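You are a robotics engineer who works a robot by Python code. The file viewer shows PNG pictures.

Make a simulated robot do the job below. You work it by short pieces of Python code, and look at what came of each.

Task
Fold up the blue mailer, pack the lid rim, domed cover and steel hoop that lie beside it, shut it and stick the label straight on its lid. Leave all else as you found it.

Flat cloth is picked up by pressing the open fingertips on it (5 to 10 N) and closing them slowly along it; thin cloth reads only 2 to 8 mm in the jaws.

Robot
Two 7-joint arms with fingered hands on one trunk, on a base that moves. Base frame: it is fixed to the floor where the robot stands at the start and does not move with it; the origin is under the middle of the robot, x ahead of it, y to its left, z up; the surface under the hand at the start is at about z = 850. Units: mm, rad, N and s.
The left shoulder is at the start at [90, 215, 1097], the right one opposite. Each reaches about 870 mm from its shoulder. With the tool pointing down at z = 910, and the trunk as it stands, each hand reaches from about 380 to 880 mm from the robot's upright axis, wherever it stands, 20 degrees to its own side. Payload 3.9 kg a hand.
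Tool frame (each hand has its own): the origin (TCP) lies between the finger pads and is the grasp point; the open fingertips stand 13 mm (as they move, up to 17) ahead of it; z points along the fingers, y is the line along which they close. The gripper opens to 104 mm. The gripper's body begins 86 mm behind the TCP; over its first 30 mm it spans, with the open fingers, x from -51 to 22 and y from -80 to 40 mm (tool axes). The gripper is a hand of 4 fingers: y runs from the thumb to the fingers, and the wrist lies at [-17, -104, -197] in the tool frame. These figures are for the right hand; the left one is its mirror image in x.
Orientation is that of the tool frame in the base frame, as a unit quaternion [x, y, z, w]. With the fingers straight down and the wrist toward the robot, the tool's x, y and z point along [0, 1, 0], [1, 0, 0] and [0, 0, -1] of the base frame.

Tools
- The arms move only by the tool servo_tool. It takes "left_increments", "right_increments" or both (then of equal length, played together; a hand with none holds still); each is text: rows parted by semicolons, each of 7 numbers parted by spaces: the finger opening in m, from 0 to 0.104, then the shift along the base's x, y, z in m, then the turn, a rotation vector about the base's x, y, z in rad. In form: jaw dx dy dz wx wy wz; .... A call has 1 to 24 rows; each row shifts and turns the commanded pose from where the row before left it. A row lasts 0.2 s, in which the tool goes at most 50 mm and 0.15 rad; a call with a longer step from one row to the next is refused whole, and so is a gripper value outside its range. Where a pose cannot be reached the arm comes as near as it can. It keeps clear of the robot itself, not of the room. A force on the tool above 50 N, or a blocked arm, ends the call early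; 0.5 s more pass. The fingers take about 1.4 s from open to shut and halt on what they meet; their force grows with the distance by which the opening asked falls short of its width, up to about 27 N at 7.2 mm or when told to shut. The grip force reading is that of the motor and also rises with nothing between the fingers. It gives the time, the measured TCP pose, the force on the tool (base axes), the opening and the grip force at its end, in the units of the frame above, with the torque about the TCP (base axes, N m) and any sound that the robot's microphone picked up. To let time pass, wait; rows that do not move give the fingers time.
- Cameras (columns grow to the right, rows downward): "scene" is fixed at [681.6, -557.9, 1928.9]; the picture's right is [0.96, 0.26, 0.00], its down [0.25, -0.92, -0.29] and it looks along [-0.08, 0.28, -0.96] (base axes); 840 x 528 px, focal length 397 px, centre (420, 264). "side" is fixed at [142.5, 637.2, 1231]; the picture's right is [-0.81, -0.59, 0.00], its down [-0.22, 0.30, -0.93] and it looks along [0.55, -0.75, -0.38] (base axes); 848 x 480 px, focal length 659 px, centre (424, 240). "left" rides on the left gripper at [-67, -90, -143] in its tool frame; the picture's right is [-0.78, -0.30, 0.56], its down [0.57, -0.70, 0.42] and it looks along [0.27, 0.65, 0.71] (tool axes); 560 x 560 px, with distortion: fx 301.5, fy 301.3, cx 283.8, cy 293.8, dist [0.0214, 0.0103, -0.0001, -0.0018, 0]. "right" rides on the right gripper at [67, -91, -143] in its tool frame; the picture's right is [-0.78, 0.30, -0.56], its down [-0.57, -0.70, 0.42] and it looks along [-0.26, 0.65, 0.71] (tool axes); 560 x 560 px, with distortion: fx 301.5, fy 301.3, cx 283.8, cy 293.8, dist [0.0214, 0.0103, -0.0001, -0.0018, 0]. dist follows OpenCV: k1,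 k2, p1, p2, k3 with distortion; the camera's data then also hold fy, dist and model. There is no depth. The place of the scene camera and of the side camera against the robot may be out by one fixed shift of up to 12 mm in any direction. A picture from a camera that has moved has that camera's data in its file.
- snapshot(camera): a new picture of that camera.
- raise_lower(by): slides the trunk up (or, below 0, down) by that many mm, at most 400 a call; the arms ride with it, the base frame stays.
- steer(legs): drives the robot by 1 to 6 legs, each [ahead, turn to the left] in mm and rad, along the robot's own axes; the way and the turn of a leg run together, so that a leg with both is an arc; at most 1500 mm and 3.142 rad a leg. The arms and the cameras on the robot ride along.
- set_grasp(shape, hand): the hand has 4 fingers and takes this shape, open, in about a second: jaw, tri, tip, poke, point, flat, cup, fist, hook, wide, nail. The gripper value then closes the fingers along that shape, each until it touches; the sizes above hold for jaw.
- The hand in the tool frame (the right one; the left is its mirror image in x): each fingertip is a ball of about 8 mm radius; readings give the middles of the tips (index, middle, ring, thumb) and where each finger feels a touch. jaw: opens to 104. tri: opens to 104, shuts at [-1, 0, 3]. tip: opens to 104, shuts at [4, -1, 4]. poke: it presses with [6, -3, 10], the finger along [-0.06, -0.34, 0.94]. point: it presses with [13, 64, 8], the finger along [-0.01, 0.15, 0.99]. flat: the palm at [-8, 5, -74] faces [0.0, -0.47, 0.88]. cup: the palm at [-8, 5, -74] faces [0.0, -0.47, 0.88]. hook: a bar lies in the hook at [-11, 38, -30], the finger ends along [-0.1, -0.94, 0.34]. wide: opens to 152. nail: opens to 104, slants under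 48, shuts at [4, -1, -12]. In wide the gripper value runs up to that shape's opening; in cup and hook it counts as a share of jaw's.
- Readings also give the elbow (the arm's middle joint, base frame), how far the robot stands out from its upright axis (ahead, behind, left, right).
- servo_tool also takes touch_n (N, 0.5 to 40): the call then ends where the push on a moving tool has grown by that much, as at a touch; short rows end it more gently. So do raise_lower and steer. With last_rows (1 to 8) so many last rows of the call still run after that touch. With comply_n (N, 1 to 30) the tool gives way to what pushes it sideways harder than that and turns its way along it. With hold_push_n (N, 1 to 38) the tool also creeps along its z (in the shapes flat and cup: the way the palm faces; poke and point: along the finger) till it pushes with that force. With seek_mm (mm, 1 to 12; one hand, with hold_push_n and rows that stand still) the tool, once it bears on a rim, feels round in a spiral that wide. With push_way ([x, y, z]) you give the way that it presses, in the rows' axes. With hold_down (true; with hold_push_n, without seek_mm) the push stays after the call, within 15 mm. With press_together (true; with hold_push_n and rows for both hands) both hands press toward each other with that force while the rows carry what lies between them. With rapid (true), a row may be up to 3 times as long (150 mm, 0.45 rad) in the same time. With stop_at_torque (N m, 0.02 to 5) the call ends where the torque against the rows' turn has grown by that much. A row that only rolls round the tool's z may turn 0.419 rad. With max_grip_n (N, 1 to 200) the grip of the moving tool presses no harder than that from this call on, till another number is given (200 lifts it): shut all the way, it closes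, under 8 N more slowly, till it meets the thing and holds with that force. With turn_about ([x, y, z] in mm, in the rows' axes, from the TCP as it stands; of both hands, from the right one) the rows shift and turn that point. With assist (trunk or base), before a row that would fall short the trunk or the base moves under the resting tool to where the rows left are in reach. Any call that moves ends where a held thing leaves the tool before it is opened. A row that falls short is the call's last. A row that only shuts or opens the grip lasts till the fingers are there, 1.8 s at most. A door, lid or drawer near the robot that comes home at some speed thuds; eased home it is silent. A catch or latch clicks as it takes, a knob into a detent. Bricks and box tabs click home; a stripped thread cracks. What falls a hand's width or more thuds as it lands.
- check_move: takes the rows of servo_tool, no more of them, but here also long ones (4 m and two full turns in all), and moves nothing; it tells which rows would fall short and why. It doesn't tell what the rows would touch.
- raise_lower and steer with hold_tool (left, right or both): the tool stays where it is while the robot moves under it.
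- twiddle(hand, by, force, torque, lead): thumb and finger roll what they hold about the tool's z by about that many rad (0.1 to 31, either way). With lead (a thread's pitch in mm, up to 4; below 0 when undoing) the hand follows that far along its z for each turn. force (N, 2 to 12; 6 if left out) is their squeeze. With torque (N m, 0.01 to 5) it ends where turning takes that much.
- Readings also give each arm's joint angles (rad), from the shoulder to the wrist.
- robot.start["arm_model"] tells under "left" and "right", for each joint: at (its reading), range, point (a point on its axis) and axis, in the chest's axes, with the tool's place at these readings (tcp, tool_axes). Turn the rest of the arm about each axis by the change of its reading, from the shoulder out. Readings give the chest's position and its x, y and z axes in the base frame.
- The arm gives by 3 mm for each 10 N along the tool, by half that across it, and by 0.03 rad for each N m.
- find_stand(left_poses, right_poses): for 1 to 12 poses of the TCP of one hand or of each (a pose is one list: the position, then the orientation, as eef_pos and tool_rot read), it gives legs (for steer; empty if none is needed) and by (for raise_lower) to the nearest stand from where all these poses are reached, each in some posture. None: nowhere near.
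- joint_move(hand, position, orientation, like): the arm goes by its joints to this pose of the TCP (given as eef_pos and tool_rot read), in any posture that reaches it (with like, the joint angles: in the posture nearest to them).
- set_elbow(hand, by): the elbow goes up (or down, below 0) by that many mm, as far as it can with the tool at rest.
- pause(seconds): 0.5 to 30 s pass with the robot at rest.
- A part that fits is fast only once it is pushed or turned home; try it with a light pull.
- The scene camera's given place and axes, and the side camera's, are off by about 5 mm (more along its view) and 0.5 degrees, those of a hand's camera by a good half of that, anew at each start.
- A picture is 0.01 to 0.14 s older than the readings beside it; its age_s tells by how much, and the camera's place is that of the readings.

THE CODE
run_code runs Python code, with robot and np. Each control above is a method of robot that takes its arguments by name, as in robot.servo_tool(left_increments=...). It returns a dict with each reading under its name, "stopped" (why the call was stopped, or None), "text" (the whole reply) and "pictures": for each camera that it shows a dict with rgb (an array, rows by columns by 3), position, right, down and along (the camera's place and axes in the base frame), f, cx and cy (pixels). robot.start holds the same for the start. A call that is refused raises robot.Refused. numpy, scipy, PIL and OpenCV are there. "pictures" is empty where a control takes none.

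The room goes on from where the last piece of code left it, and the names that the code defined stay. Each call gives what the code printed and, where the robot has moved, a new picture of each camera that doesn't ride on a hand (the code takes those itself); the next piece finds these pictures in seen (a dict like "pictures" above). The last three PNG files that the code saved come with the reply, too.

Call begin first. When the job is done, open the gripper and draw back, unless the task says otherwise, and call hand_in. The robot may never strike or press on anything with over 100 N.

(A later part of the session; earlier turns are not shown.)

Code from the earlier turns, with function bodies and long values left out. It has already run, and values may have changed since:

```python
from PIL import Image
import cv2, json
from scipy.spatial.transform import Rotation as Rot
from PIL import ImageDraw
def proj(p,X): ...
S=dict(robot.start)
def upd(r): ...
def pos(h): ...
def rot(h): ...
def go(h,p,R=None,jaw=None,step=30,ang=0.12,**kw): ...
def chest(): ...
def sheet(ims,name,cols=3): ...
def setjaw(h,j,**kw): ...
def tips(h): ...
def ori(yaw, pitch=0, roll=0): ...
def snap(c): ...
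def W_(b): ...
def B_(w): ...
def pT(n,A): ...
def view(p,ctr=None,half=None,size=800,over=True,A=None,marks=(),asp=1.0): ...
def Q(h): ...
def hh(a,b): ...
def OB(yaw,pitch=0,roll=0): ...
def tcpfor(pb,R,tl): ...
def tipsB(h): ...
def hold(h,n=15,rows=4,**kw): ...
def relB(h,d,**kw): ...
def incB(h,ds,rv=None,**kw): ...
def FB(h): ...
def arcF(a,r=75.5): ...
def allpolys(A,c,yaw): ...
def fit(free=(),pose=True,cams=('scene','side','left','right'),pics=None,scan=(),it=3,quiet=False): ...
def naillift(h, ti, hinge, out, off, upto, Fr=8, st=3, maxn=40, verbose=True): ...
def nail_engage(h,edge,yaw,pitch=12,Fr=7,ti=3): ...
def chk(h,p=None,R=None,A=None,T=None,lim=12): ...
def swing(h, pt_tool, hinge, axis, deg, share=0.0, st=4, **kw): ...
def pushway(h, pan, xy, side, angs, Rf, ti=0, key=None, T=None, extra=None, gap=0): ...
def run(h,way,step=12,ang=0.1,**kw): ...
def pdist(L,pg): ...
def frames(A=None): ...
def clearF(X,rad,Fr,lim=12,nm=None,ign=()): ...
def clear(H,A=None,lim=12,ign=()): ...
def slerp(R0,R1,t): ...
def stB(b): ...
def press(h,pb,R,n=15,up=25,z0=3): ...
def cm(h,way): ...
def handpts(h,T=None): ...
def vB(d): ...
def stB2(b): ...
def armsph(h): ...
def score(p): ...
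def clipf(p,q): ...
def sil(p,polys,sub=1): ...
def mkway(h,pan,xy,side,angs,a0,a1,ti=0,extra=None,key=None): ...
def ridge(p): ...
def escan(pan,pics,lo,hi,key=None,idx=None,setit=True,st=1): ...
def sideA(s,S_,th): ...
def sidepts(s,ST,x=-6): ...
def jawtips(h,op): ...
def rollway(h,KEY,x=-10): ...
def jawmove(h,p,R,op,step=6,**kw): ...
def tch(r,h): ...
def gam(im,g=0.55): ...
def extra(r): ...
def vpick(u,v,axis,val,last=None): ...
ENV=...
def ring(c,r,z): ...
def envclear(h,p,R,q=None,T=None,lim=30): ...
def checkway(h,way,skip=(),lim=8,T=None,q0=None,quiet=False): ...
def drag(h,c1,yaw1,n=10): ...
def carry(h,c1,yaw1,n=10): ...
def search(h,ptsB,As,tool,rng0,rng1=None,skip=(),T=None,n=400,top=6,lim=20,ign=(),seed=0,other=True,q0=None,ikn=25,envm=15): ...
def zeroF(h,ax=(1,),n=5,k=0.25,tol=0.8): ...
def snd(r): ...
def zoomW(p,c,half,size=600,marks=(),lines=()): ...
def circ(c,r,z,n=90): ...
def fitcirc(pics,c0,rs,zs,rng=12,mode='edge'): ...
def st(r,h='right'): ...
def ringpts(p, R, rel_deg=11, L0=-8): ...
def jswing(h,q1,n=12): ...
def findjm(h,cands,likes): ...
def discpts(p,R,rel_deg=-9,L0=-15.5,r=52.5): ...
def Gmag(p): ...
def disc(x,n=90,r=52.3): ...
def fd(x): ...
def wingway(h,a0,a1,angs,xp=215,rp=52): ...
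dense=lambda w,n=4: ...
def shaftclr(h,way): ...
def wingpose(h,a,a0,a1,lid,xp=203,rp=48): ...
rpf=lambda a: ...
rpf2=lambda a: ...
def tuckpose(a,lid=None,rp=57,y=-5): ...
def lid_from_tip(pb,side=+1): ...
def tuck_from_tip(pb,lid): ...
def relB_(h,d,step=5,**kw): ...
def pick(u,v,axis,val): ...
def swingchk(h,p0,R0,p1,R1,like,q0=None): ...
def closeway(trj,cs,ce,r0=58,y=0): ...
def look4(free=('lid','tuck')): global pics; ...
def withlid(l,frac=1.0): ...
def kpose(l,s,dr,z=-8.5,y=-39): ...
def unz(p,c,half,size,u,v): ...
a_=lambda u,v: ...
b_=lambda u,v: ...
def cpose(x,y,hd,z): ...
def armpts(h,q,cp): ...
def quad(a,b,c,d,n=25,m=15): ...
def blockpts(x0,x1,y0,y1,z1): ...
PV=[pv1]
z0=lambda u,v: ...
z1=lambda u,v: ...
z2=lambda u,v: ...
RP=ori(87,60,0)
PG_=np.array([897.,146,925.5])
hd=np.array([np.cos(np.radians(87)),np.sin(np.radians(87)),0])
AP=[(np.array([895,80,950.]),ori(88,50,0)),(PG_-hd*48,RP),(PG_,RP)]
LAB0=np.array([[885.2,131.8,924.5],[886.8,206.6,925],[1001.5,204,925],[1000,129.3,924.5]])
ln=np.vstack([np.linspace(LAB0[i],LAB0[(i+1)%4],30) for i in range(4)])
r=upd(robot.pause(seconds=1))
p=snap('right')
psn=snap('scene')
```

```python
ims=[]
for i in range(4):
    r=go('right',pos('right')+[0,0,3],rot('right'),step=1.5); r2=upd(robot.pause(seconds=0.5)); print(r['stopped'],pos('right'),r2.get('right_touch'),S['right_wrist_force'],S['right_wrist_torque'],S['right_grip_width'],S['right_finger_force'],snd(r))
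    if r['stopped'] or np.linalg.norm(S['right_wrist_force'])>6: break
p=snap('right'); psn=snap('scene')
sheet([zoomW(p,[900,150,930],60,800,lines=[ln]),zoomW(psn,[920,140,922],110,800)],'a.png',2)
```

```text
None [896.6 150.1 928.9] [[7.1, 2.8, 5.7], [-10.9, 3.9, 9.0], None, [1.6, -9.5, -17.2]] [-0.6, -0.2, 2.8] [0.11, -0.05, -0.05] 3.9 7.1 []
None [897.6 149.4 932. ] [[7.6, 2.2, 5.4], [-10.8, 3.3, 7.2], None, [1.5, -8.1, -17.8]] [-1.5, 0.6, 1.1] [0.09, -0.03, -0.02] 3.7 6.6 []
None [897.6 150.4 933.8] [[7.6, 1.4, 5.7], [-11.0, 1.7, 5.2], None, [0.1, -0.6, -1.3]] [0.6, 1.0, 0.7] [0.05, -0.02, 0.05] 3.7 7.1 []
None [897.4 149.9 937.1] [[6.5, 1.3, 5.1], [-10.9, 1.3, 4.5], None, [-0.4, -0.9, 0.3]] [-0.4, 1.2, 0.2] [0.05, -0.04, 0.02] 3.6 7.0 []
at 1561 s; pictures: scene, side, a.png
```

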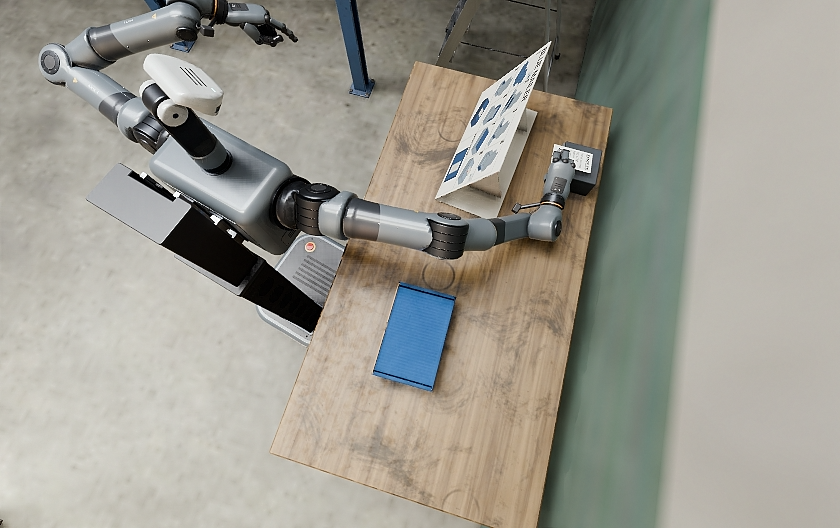

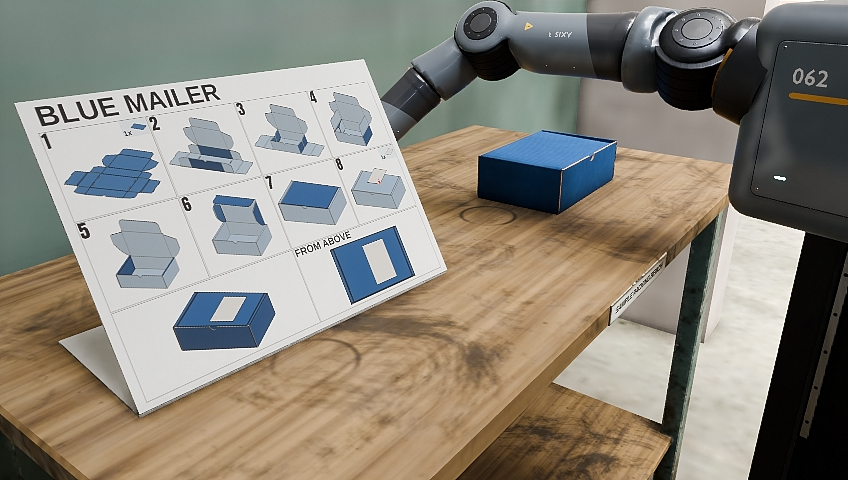

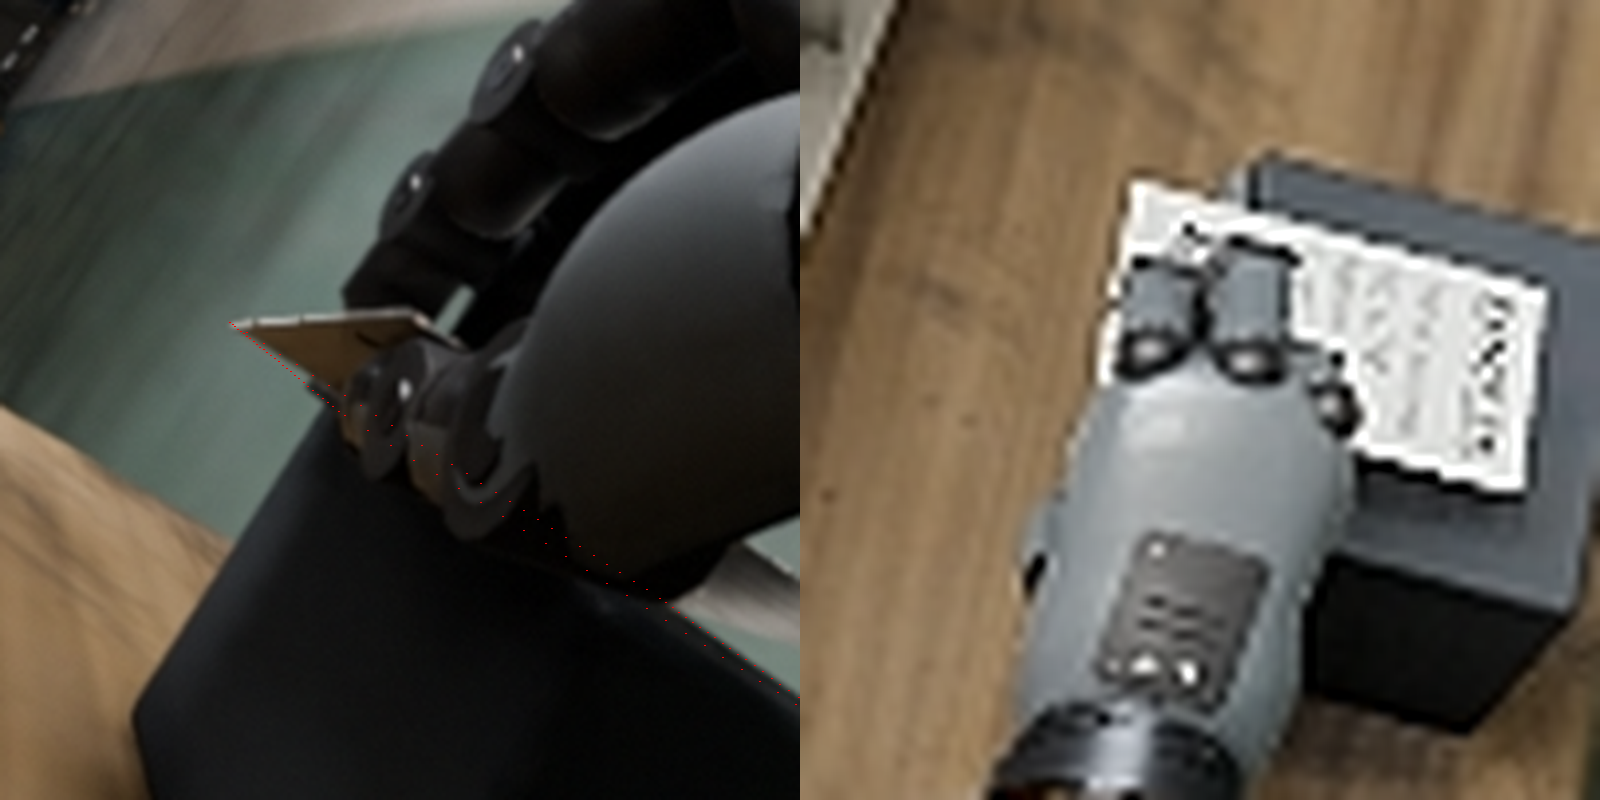

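```python
for i in range(4):
    r=go('right',pos('right')+[0,-1,10],rot('right'),step=2.5); r2=upd(robot.pause(seconds=0.5)); print(r['stopped'],pos('right'),r2.get('right_touch'),S['right_wrist_force'],S['right_wrist_torque'],S['right_grip_width'],S['right_finger_force'],snd(r))
    if r['stopped'] or np.linalg.norm(S['right_wrist_force'])>5: break
p=snap('right'); psn=snap('scene')
sheet([view(p,size=800,over=False),zoomW(psn,[920,140,950],110,800)],'a.png',2); print(S['right_fingertips'])
```

```text
None [898.3 148.8 948.1] [[7.5, 1.3, 4.1], [-11.2, 0.2, 4.6], None, [-0.1, -1.3, -0.4]] [-0.2, -0.2, 0.7] [0.01, -0.04, -0.01] 3.5 6.8 []
None [899.4 145.6 957.7] [[8.1, 0.6, 3.6], [-11.1, -1.8, 2.9], None, [-1.1, -0.8, 1.4]] [-0.4, 0.6, -0.6] [0.02, -0.04, 0.02] 3.5 6.8 []
None [897.9 145.7 967.9] [[8.4, 1.5, 2.4], [-10.0, -1.0, 1.7], None, [-1.2, -1.7, 1.6]] [0.0, 0.3, 0.1] [-0.03, -0.01, -0.01] 3.2 6.8 []
None [897.7 144.7 978.1] [[7.9, 0.7, 3.4], [-10.0, -1.6, 3.2], None, [-1.5, -0.4, 1.7]] [0.3, 0.1, 0.4] [0.01, 0.03, 0.01] 1.7 7.0 []
[[7.2, 6.8, 3.4], [-11.9, 6.5, 3.4], [-29.6, -3.5, -65.0], [-0.7, -7.3, 1.5]]
at 1569 s; pictures: scene, side, a.png
```

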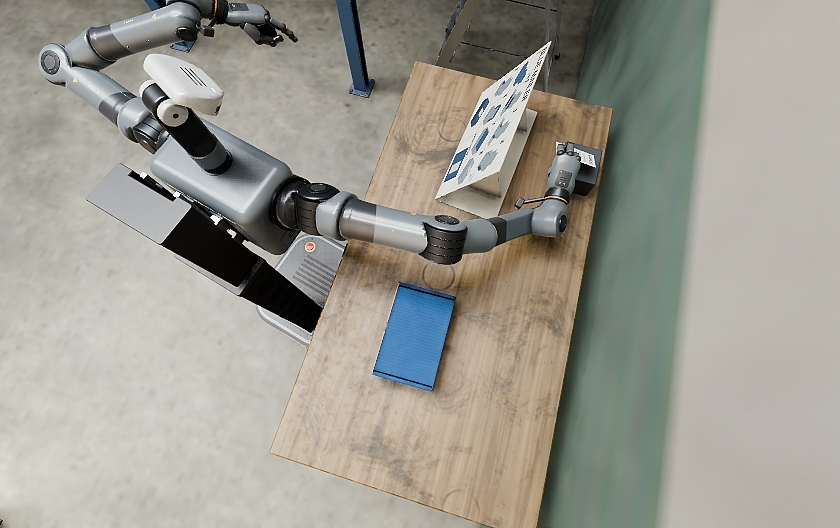

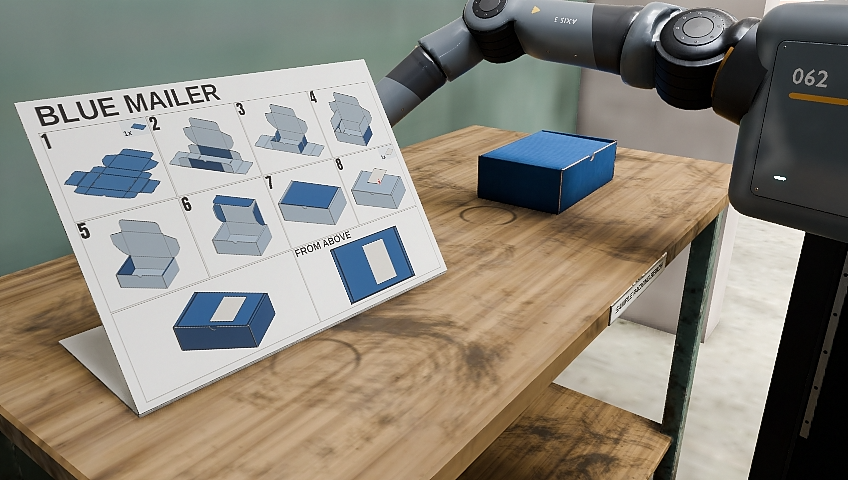

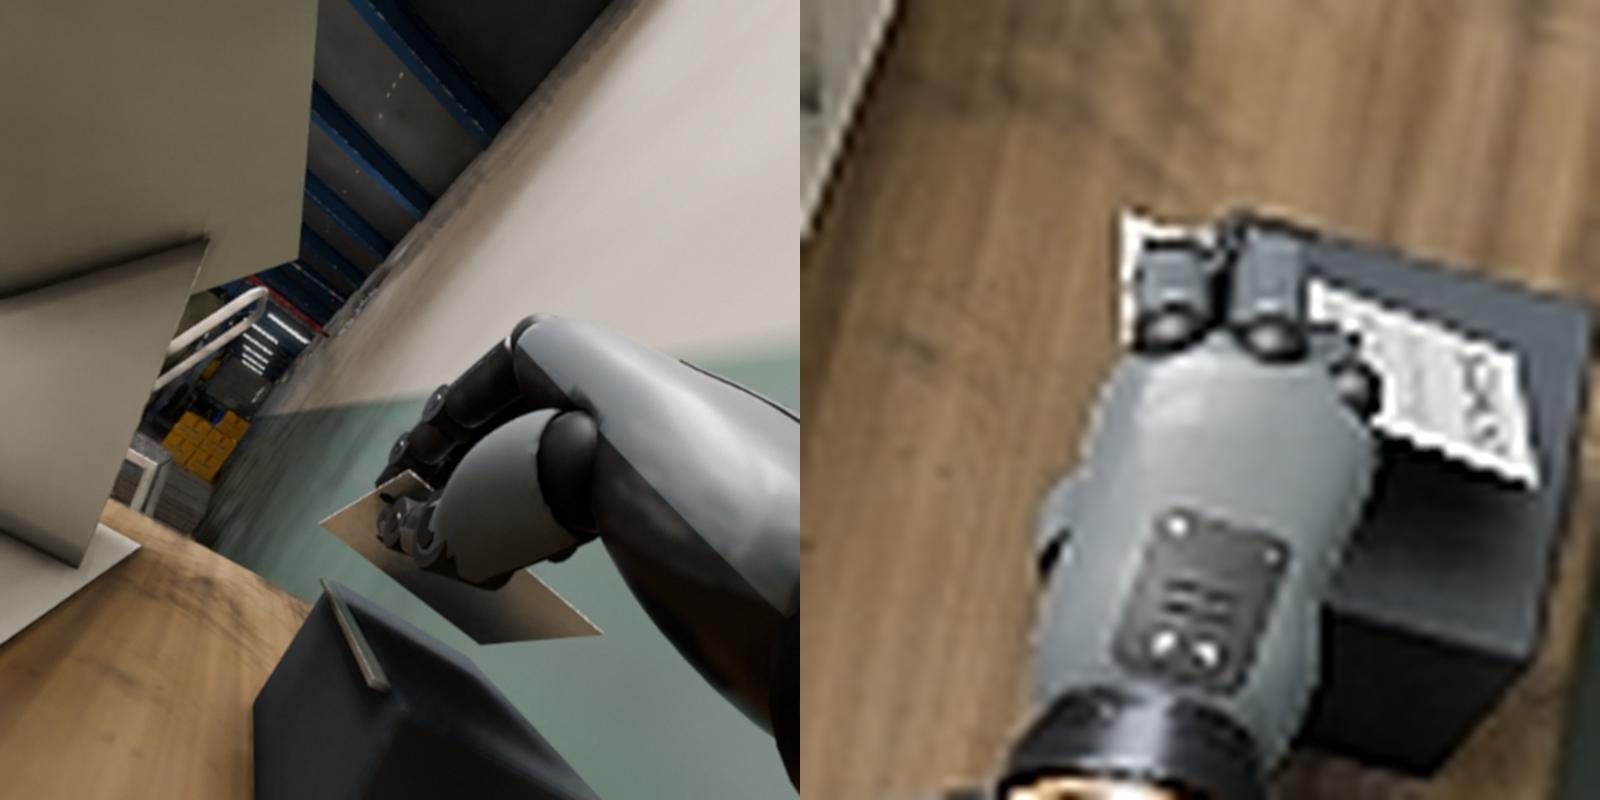

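```python
from scipy.optimize import least_squares
LL,LW=115.0,75.0
def labc(L=None,W=None):
    L=L or LL; W=W or LW; return np.array([[-L/2,W/2,0],[-L/2,-W/2,0],[L/2,-W/2,0],[L/2,W/2,0]])  # NL NR FR FL
def pnp(p,uv,x0,tips_=None):
    uv=np.array(uv,float)
    def f(x): return (proj(p,Rot.from_rotvec(x[3:]).apply(labc())+x[:3])-uv).ravel()
    s=least_squares(f,x0); return s.x,np.abs(s.fun).max()
uv=np.array([(319,523),(408,470),(604,634),(482,644)])*0.7-0.5
x,e=pnp(p,uv,np.r_[940,165,965,-0.6,0,0]); RLb=Rot.from_rotvec(x[3:]); print(x[:3].round(1),RLb.as_euler('xyz',degrees=True).round(1),e)
print('tips in label frame',RLb.inv().apply(tips('right')-x[:3]).round(1))
LT=(rot('right').inv().apply(x[:3]-pos('right')),rot('right').inv()*RLb); print(LT[0],LT[1].as_matrix().round(3))
wr=[(np.array([897,60,1000.]),RP),(np.array([880,-90,1040.]),RP)]
checkway('right',dense([(pos('right'),rot('right'))]+wr),lim=40); cm('right',wr)
```

```text
[943.3 156.  963.9] [-31.2   4.7  -4.2] 0.24543971356234806
tips in label frame [[-53.3 -14.5   7.7]
 [-34.3 -15.    9. ]
 [-17.4 -83.6  -1.1]
 [-44.3 -16.3  -5.7]]
[-44.88733342  -5.70731653  18.94534684] [[-0.996  0.025 -0.085]
 [-0.085 -0.022  0.996]
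 [ 0.023  0.999  0.024]]
hands (721, 't0', 'cam', 0) near {'back': (30, 'cam', 0)} ik margin 0.37 err 0.0
every row is in reach
right fingertips at the last pose, as now bent (base frame): [[874.0, -83.0, 1044.0], [892.0, -85.0, 1043.0], [907.0, -150.0, 1069.0], [880.0, -92.0, 1032.0]]
at 1569 s; pictures: scene, side
```

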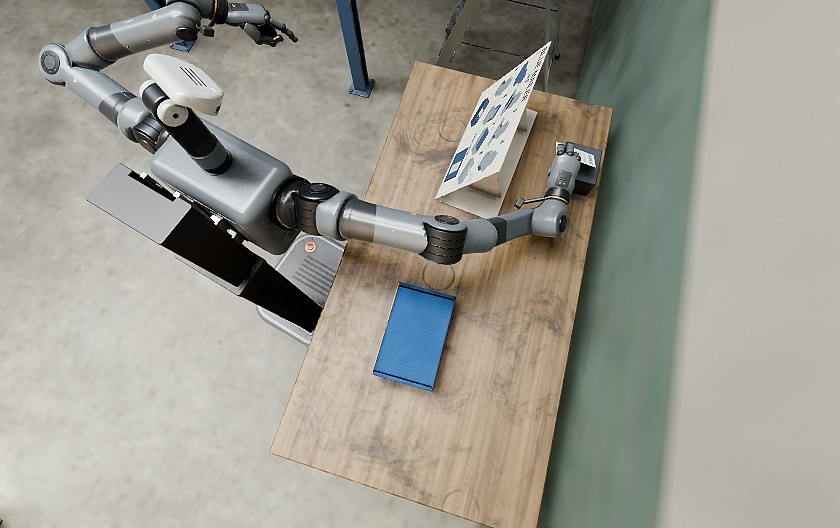

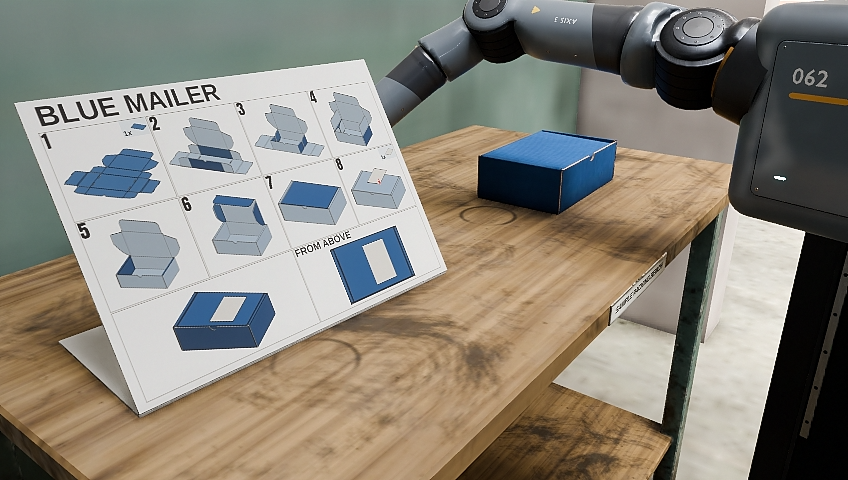

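```python
r=run('right',wr,step=12); print(r['stopped'],pos('right'),r.get('right_touch'),S['right_grip_width'],S['right_finger_force'])
if not r['stopped']:
    r=upd(robot.raise_lower(by=90)); print(r['stopped'],chest()[0],pos('right'),pos('left'),S['right_elbow'],S['left_elbow'])
    r=upd(robot.steer(legs=[[-235,0]])); print(r['stopped'],S['robot x, y, heading'],pos('right'),r.get('right_touch'),Q('right'))
p=snap('right'); view(p,size=800,over=False).save('a.png')
```

```text
None [ 881.1  -89.6 1040.7] [[8.7, 0.3, 3.4], [-11.1, -0.3, 3.0], None, [-1.2, -1.2, 2.2]] 0.4 7.3
None [ 130.  -283.7 1200.3] [ 881.6  -90.3 1129.2] [  67.   176.  1169.8] [596.8, -377.0, 1329.5] [-344.0, -73.2, 1235.1]
None [71.1, -512.2, 1.322] [ 821.6 -316.4 1130.7] [[7.8, 0.5, 2.4], [-11.1, -1.1, 2.9], None, [-0.8, -0.9, 2.2]] [ 0.843  2.22  -1.941  1.567  1.201  1.363  0.702]
at 1577 s; pictures: scene, side, a.png
```

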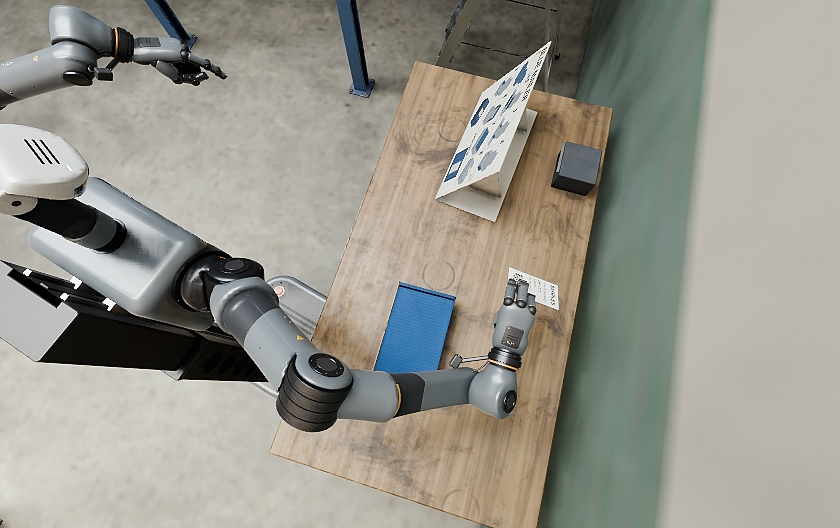

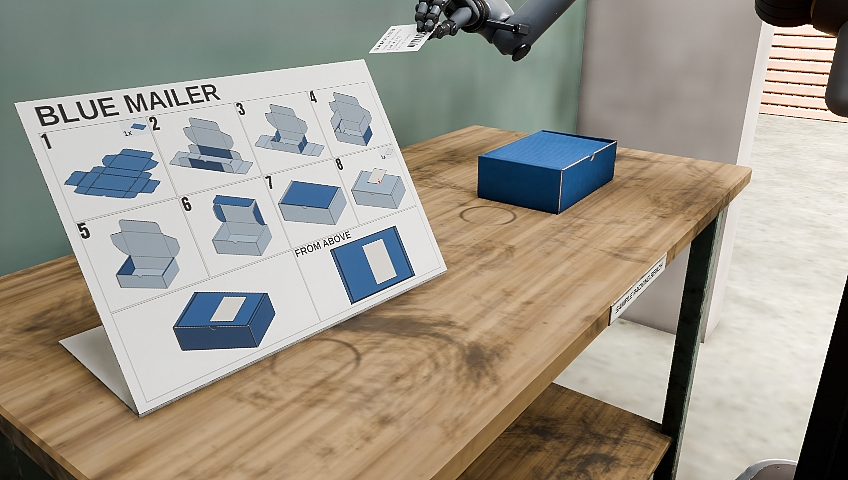

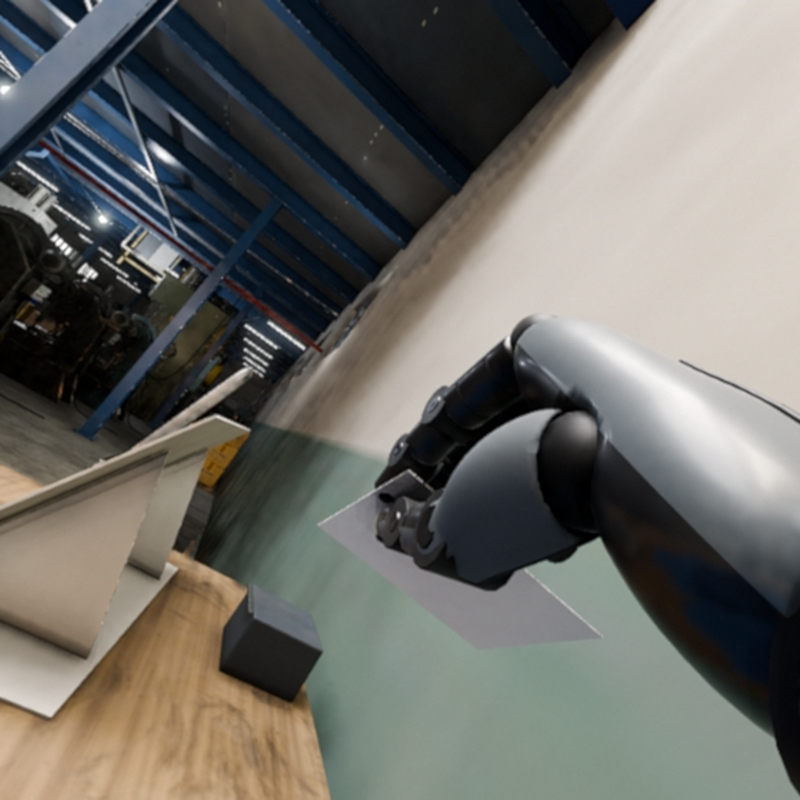

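```python
r=upd(robot.steer(legs=[[0,-0.5]],hold_tool='right')); print(r['stopped'],S['robot x, y, heading'],pos('right'),r.get('right_touch'),Q('right'))
wr=[(np.array([660,-440,1100.]),RP)]
cm('right',wr); hm,worst,mm,em=checkway('right',dense([(pos('right'),rot('right'))]+wr),lim=40)
if em<2 and not r['stopped']:
    r=run('right',wr,step=15); print(r['stopped'],pos('right'),Q('right'))
    r=upd(robot.steer(legs=[[0,-S['robot x, y, heading'][2]]],hold_tool='right')); print(r['stopped'],S['robot x, y, heading'],pos('right'),r.get('right_touch'),Q('right'),pos('left'),Q('left'))
```

```text
None [74.1, -512.1, 0.822] [ 822.  -315.  1130.3] [[7.6, 1.2, 3.8], [-11.4, -0.1, 3.2], None, [-1.0, -1.6, 3.1]] [ 1.145  1.637 -1.649  1.447  0.902  0.956  0.81 ]
every row is in reach
right fingertips at the last pose, as now bent (base frame): [[653.0, -433.0, 1105.0], [671.0, -435.0, 1103.0], [687.0, -499.0, 1129.0], [660.0, -441.0, 1093.0]]
hands (497, 't0', 't0', 3) near {} ik margin 0.33 err 0.0
None [ 659.4 -439.1 1099.7] [ 0.977  2.215 -1.791  2.173  0.942  1.089  0.468]
None [70.0, -511.4, -0.002] [ 660.8 -439.2 1100.5] [[8.0, 0.3, 2.6], [-11.3, -0.6, 2.1], None, [-0.9, -1.0, 2.6]] [ 1.361  0.902 -1.639  1.552  0.695  0.812  0.785] [ 502.  -338.1 1170.9] [-0.098  1.632  0.595  2.506  1.794 -0.998  0.534]
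at 1593 s; pictures: scene, side
```

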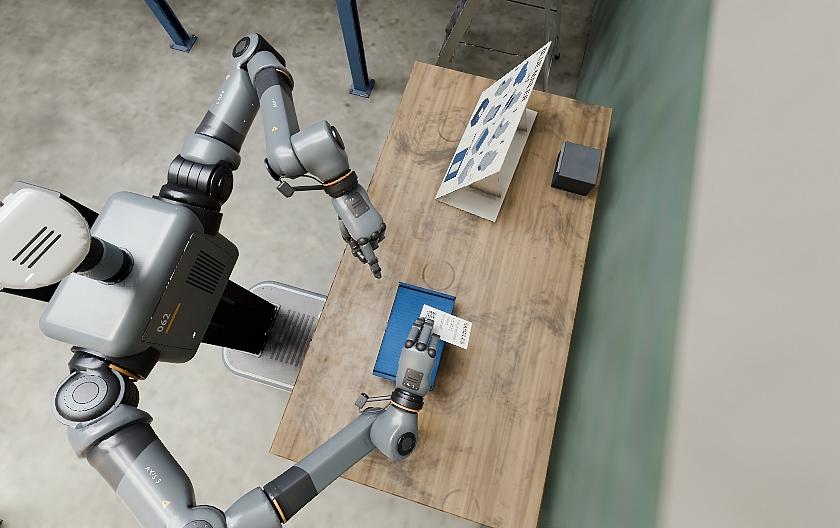

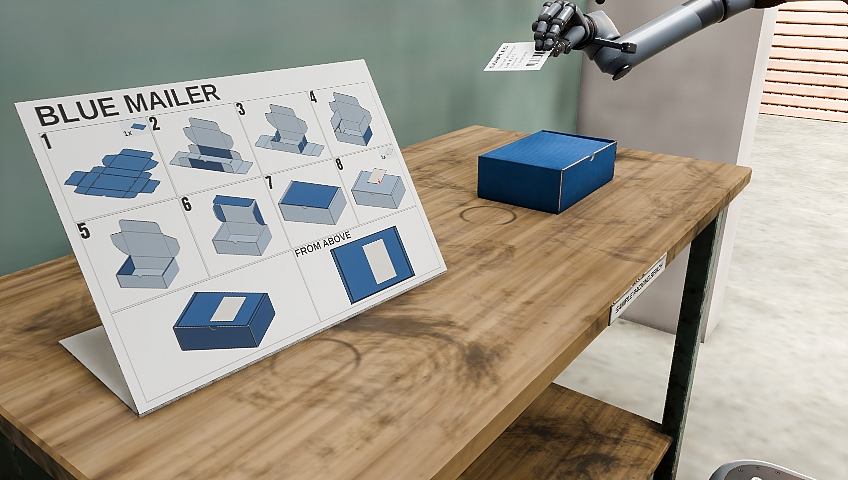

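```python
ps=snap('side')
src=np.array([(15,102),(363,59),(447,271),(140,414)],np.float32); dst=np.array([(0,0),(1700,0),(1700,1200),(0,1200)],np.float32)
Hm=cv2.getPerspectiveTransform(src,dst); im=cv2.warpPerspective(ps['rgb'],Hm,(1700,1200),flags=cv2.INTER_CUBIC)
Image.fromarray(im[430:1200,:]).save('a.png')
pl=snap('left'); view(pl,size=900,over=False).save('b.png')
```

```text
at 1593 s; pictures: a.png, b.png
```

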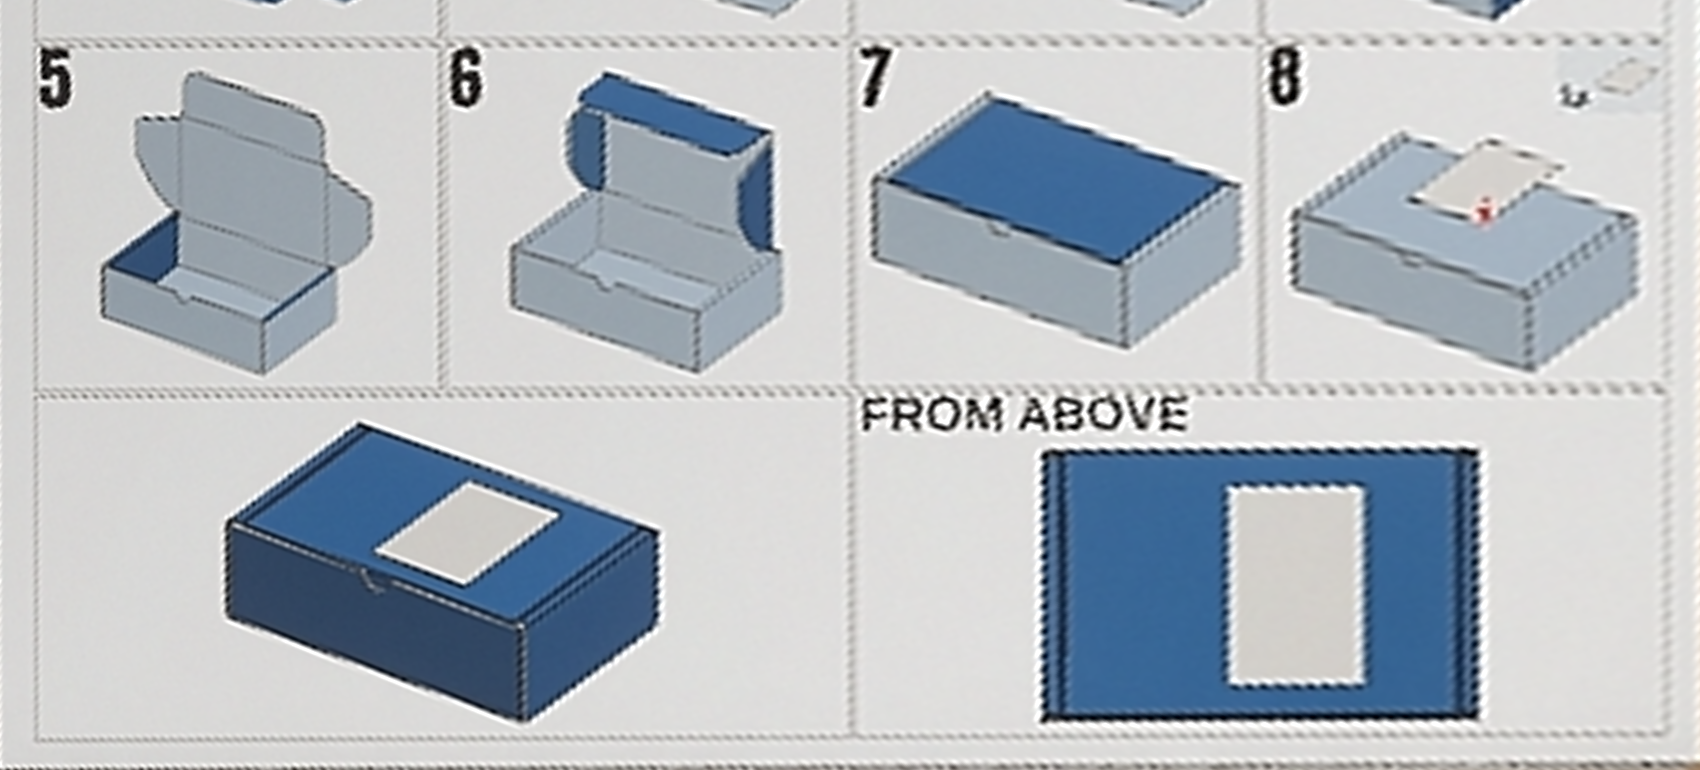

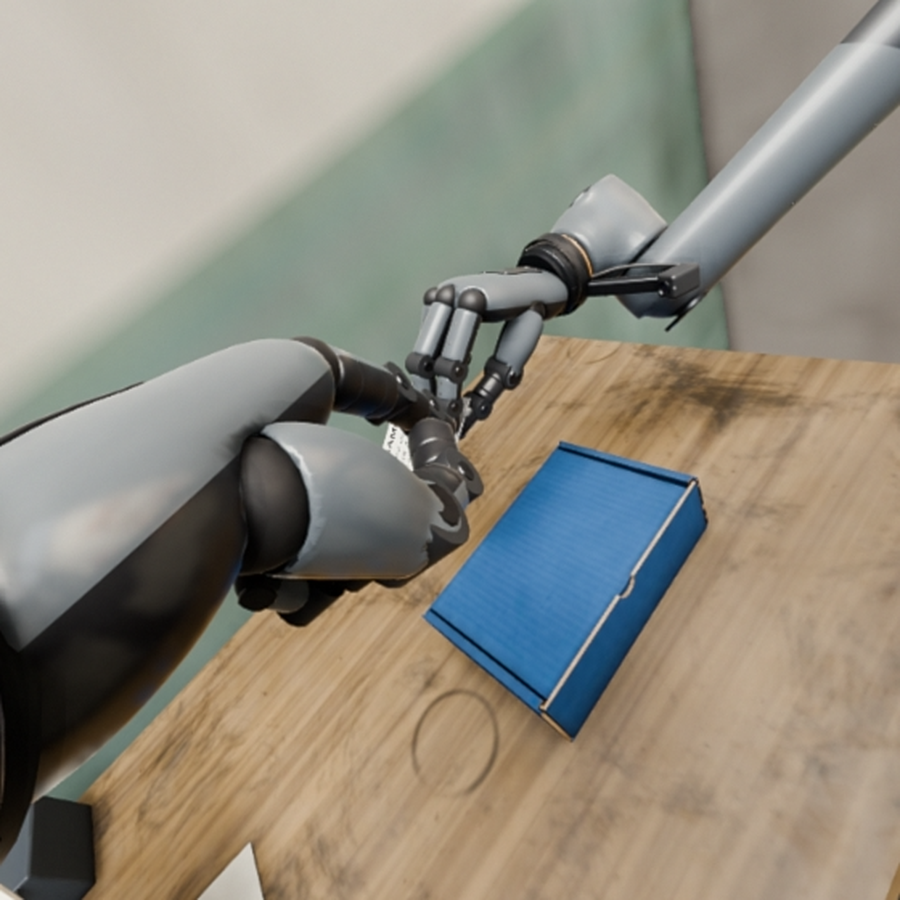

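```python
ENV.pop('disp',None)
r=run('right',[(np.array([610,-580,1080.]),RP)],step=15); print(r['stopped'],pos('right'),r.get('right_touch'))
RS=OB(-72,8,-8); Tl=np.array(S['left_fingertips'][0]); print(Tl)
wl=[(tcpfor(np.array(p),RS,Tl),RS) for p in [(-50,45,170),(-50,45,95),(50,45,95)]]
hm,worst,mm,em=checkway('left',dense([(pos('left'),rot('left'))]+wl),lim=30); cm('left',wl)
```

```text
None [ 610.8 -581.4 1079.7] [[8.1, 0.5, 3.5], [-11.2, -1.4, 3.0], None, [-1.0, -0.2, 2.3]]
[-12.5  61.8   0.3]
hands (164, 't0', 'f0', 3) near {'F': (22.8, 't0', 7), 'lid': (7.9, 't0', 11), 'tuck': (22.5, 't0', 7), 'B': (21.2, 't0', 11)} ik margin 0.02 err 0.0
every row is in reach
left fingertips at the last pose, as now bent (base frame): [[692.0, -399.0, 945.0], [696.0, -318.0, 987.0], [713.0, -308.0, 989.0], [679.0, -367.0, 967.0]]
at 1595 s; pictures: scene, side
```

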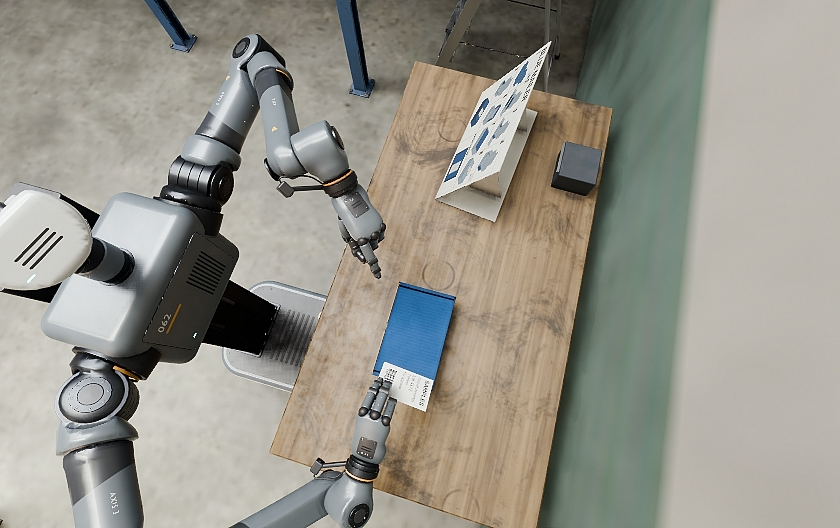

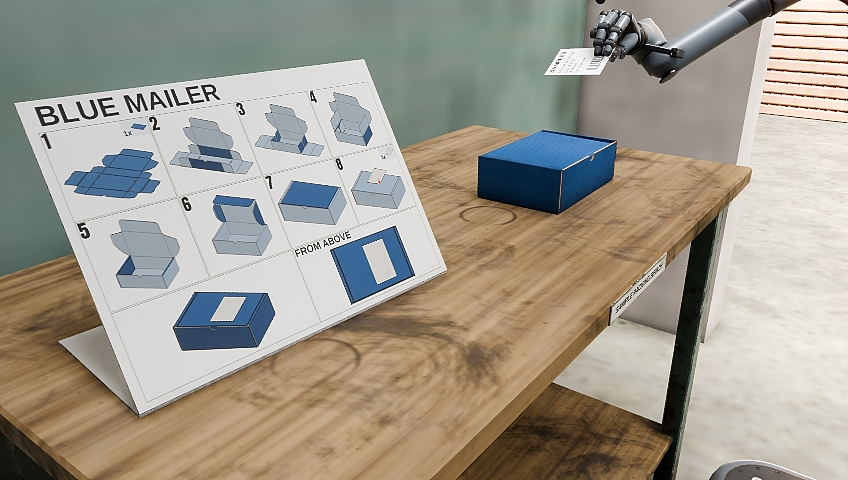

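```python
r=run('left',wl[:1],step=25); r=upd(robot.pause(seconds=0.5)); pl1=snap('left')
ZL=[]
for xb in (-50,50):
    r=run('left',[(tcpfor(np.array((xb,45,93)),RS,Tl),RS)],step=15)
    r=run('left',[(tcpfor(np.array((xb,45,74)),RS,Tl),RS)],step=1.5,touch_n=2.5); r2=upd(robot.pause(seconds=0.5))
    t_=r2.get('left_touch'); print(r['stopped'] is not None,tipsB('left')[0],FB('left'),t_, None if not t_ or t_[0] is None else B_(pos('left')+rot('left').apply(t_[0])).round(1)); ZL.append(tipsB('left')[0])
    r=run('left',[(tcpfor(np.array((xb,45,95)),RS,Tl),RS)],step=6)
r=run('left',[(tcpfor(np.array((60,150,150)),RS,Tl),RS)],step=20); r=upd(robot.pause(seconds=0.5)); pl2=snap('left')
sheet([view(pl1,size=900),view(pl2,size=900)],'a.png',2)
```

```text
STOP: stopped in row 13 (left hand): the force on the tool changed by as much as was asked; the commanded pose now lies on the row's line, as far along as the tool got
  > left_touch: [[-12.2, 62.6, 5.5], -, -, -]
  > right_touch: [[7.4, 1.1, 3.6], [-10.6, -0.8, 2.8], -, [-0.1, 0.3, 3.4]]
  > stops so far: 1
  > stopped in row 13 (left hand): the force on the tool changed by as much as was asked; the commanded pose now lies on the row's line, as far along as the tool got
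l p [583.2, -339.4, 919.4] F [0.4, 0.6, 1.6] T [-0.1, -0.05, -0.03] w 0.0 gf 0.0
True [-50.4  43.1  81. ] [ 0.4  0.8 -0.1] [[-12.6, 61.8, 5.6], None, None, None] [-50.7  43.5  73.9]
STOP: stopped in row 9 (left hand): the force on the tool changed by as much as was asked; the commanded pose now lies on the row's line, as far along as the tool got
  > left_touch: [[-11.8, 62.2, 6.7], -, -, -]
  > right_touch: [[7.8, 0.3, 2.3], [-10.7, -1.3, 2.5], -, [-0.8, 0.0, 3.1]]
  > stops so far: 1
  > stopped in row 9 (left hand): the force on the tool changed by as much as was asked; the commanded pose now lies on the row's line, as far along as the tool got
l p [684.9, -339.2, 924.3] F [0.3, 0.5, 2.1] T [-0.09, -0.02, 0.0] w 0.0 gf 0.1
True [51.8 42.  84.8] [ 0.4 -0.2  2.1] [[-12.1, 61.8, 6.4], None, None, None] [51.6 42.2 78.2]
at 1613 s; pictures: scene, side, a.png
```

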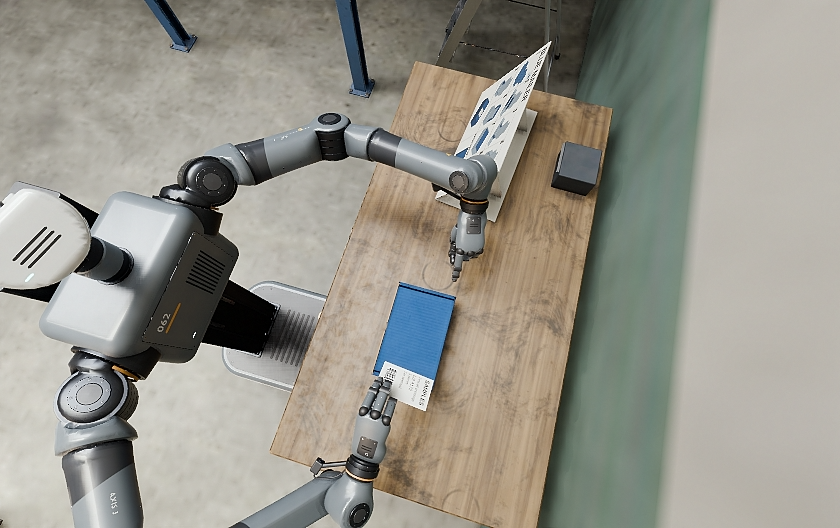

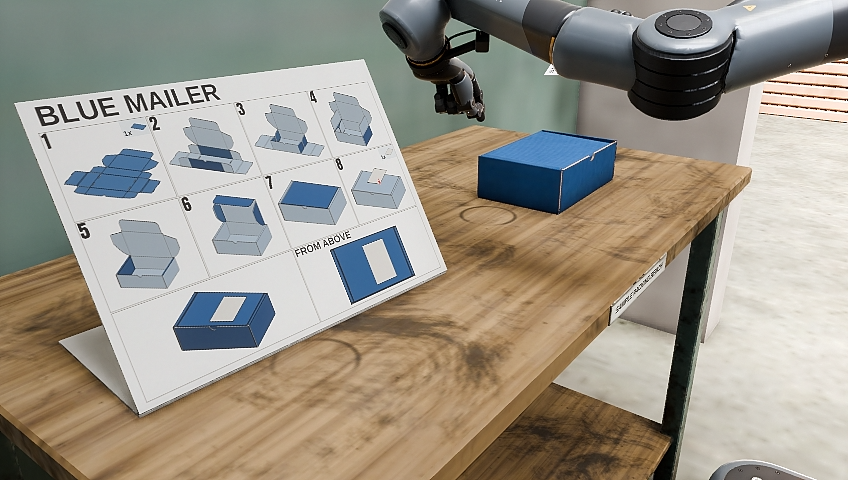

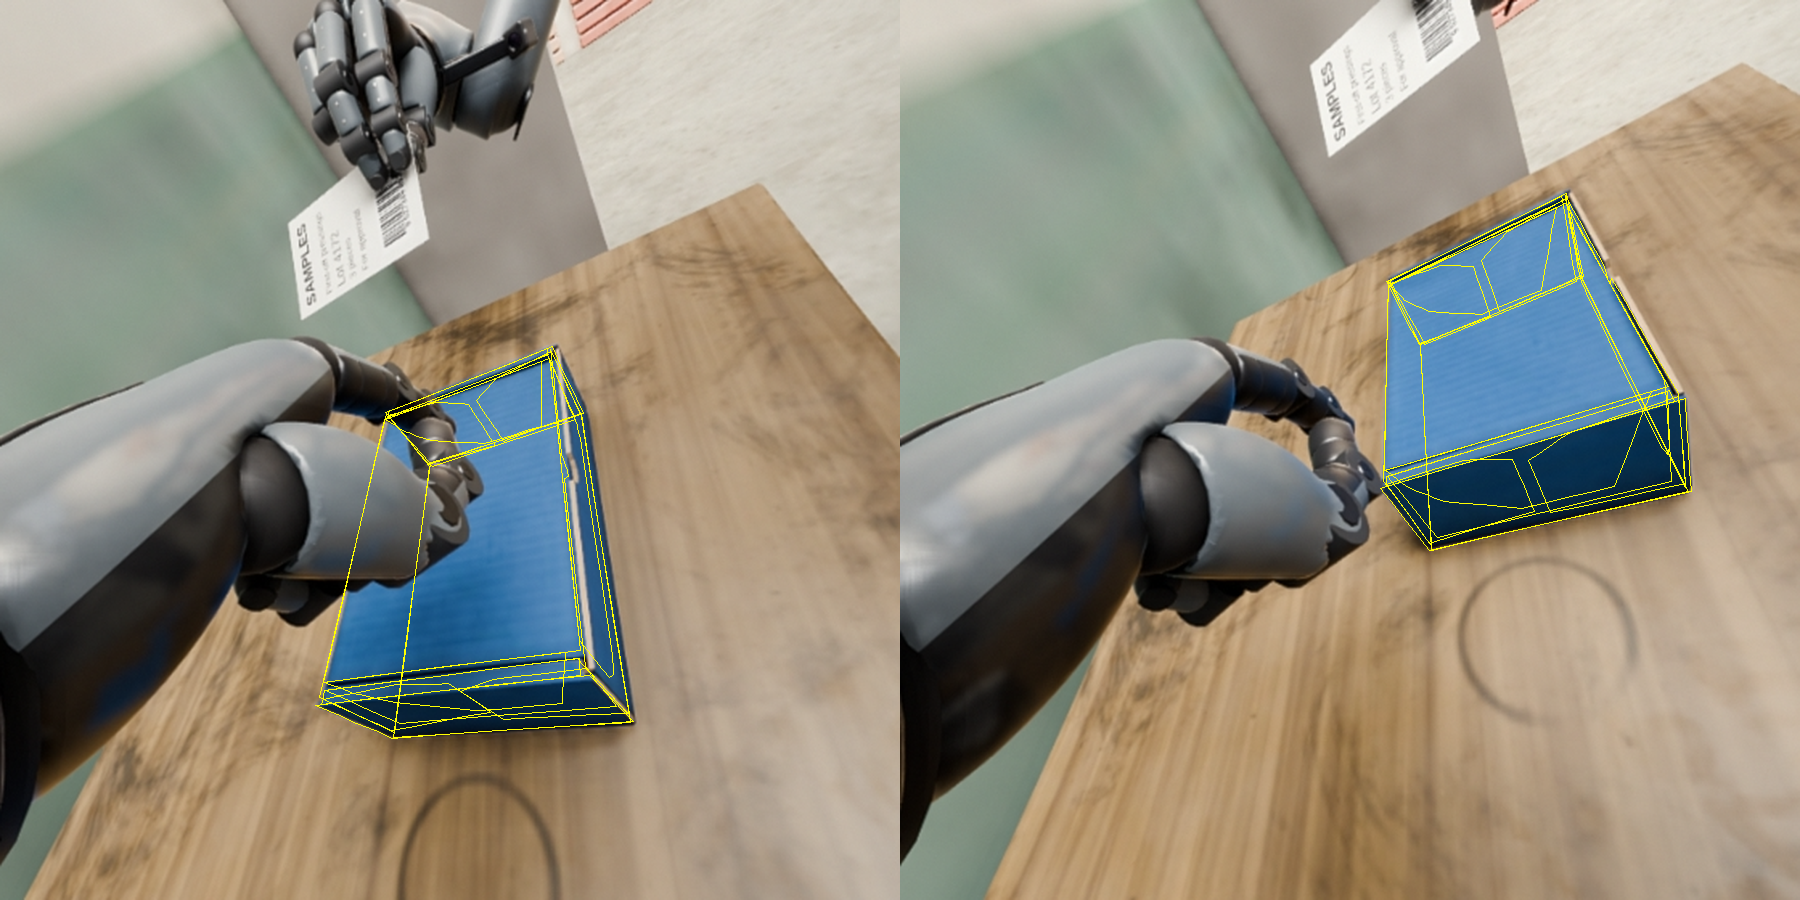

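```python
def orthoL(p,s=3,x0=-100,x1=100,y0=-140,y1=140,rect=None,dz=0):
    xs=x1-np.arange(int((x1-x0)*s))/s; ys=y1-np.arange(int((y1-y0)*s))/s
    Y,X=np.meshgrid(ys,xs); P=np.stack([X.ravel(),Y.ravel(),76+dz+0.042*X.ravel()],-1)
    uv=proj(p,W_(P)).reshape(X.shape+(2,)).astype(np.float32)
    im=Image.fromarray(cv2.remap(p['rgb'],uv[...,0],uv[...,1],cv2.INTER_CUBIC)); d=ImageDraw.Draw(im)
    for (a,b,c,e) in (rect if rect is not None else [(-75,75,-110,110)]):
        for xx,yy in [(a,c),(a,e),(b,c),(b,e),(a,(c+e)/2),(b,(c+e)/2)]:
            u,v=(y1-yy)*s,(x1-xx)*s; d.line([u-6,v,u+6,v],fill=(255,0,0)); d.line([u,v-6,u,v+6],fill=(255,0,0))
    return im
psn=snap('scene')
sheet([orthoL(pl),orthoL(pl1),orthoL(pl2),orthoL(psn)],'a.png',2)
pr=snap('right'); Xc=pos('right')+rot('right').apply(LT[0]); Cw=Xc+(rot('right')*LT[1]).apply(labc())
sheet([zoomW(pr,c,12,400,marks=[c]) for c in Cw],'b.png',4)
```

```text
at 1613 s; pictures: a.png, b.png
```

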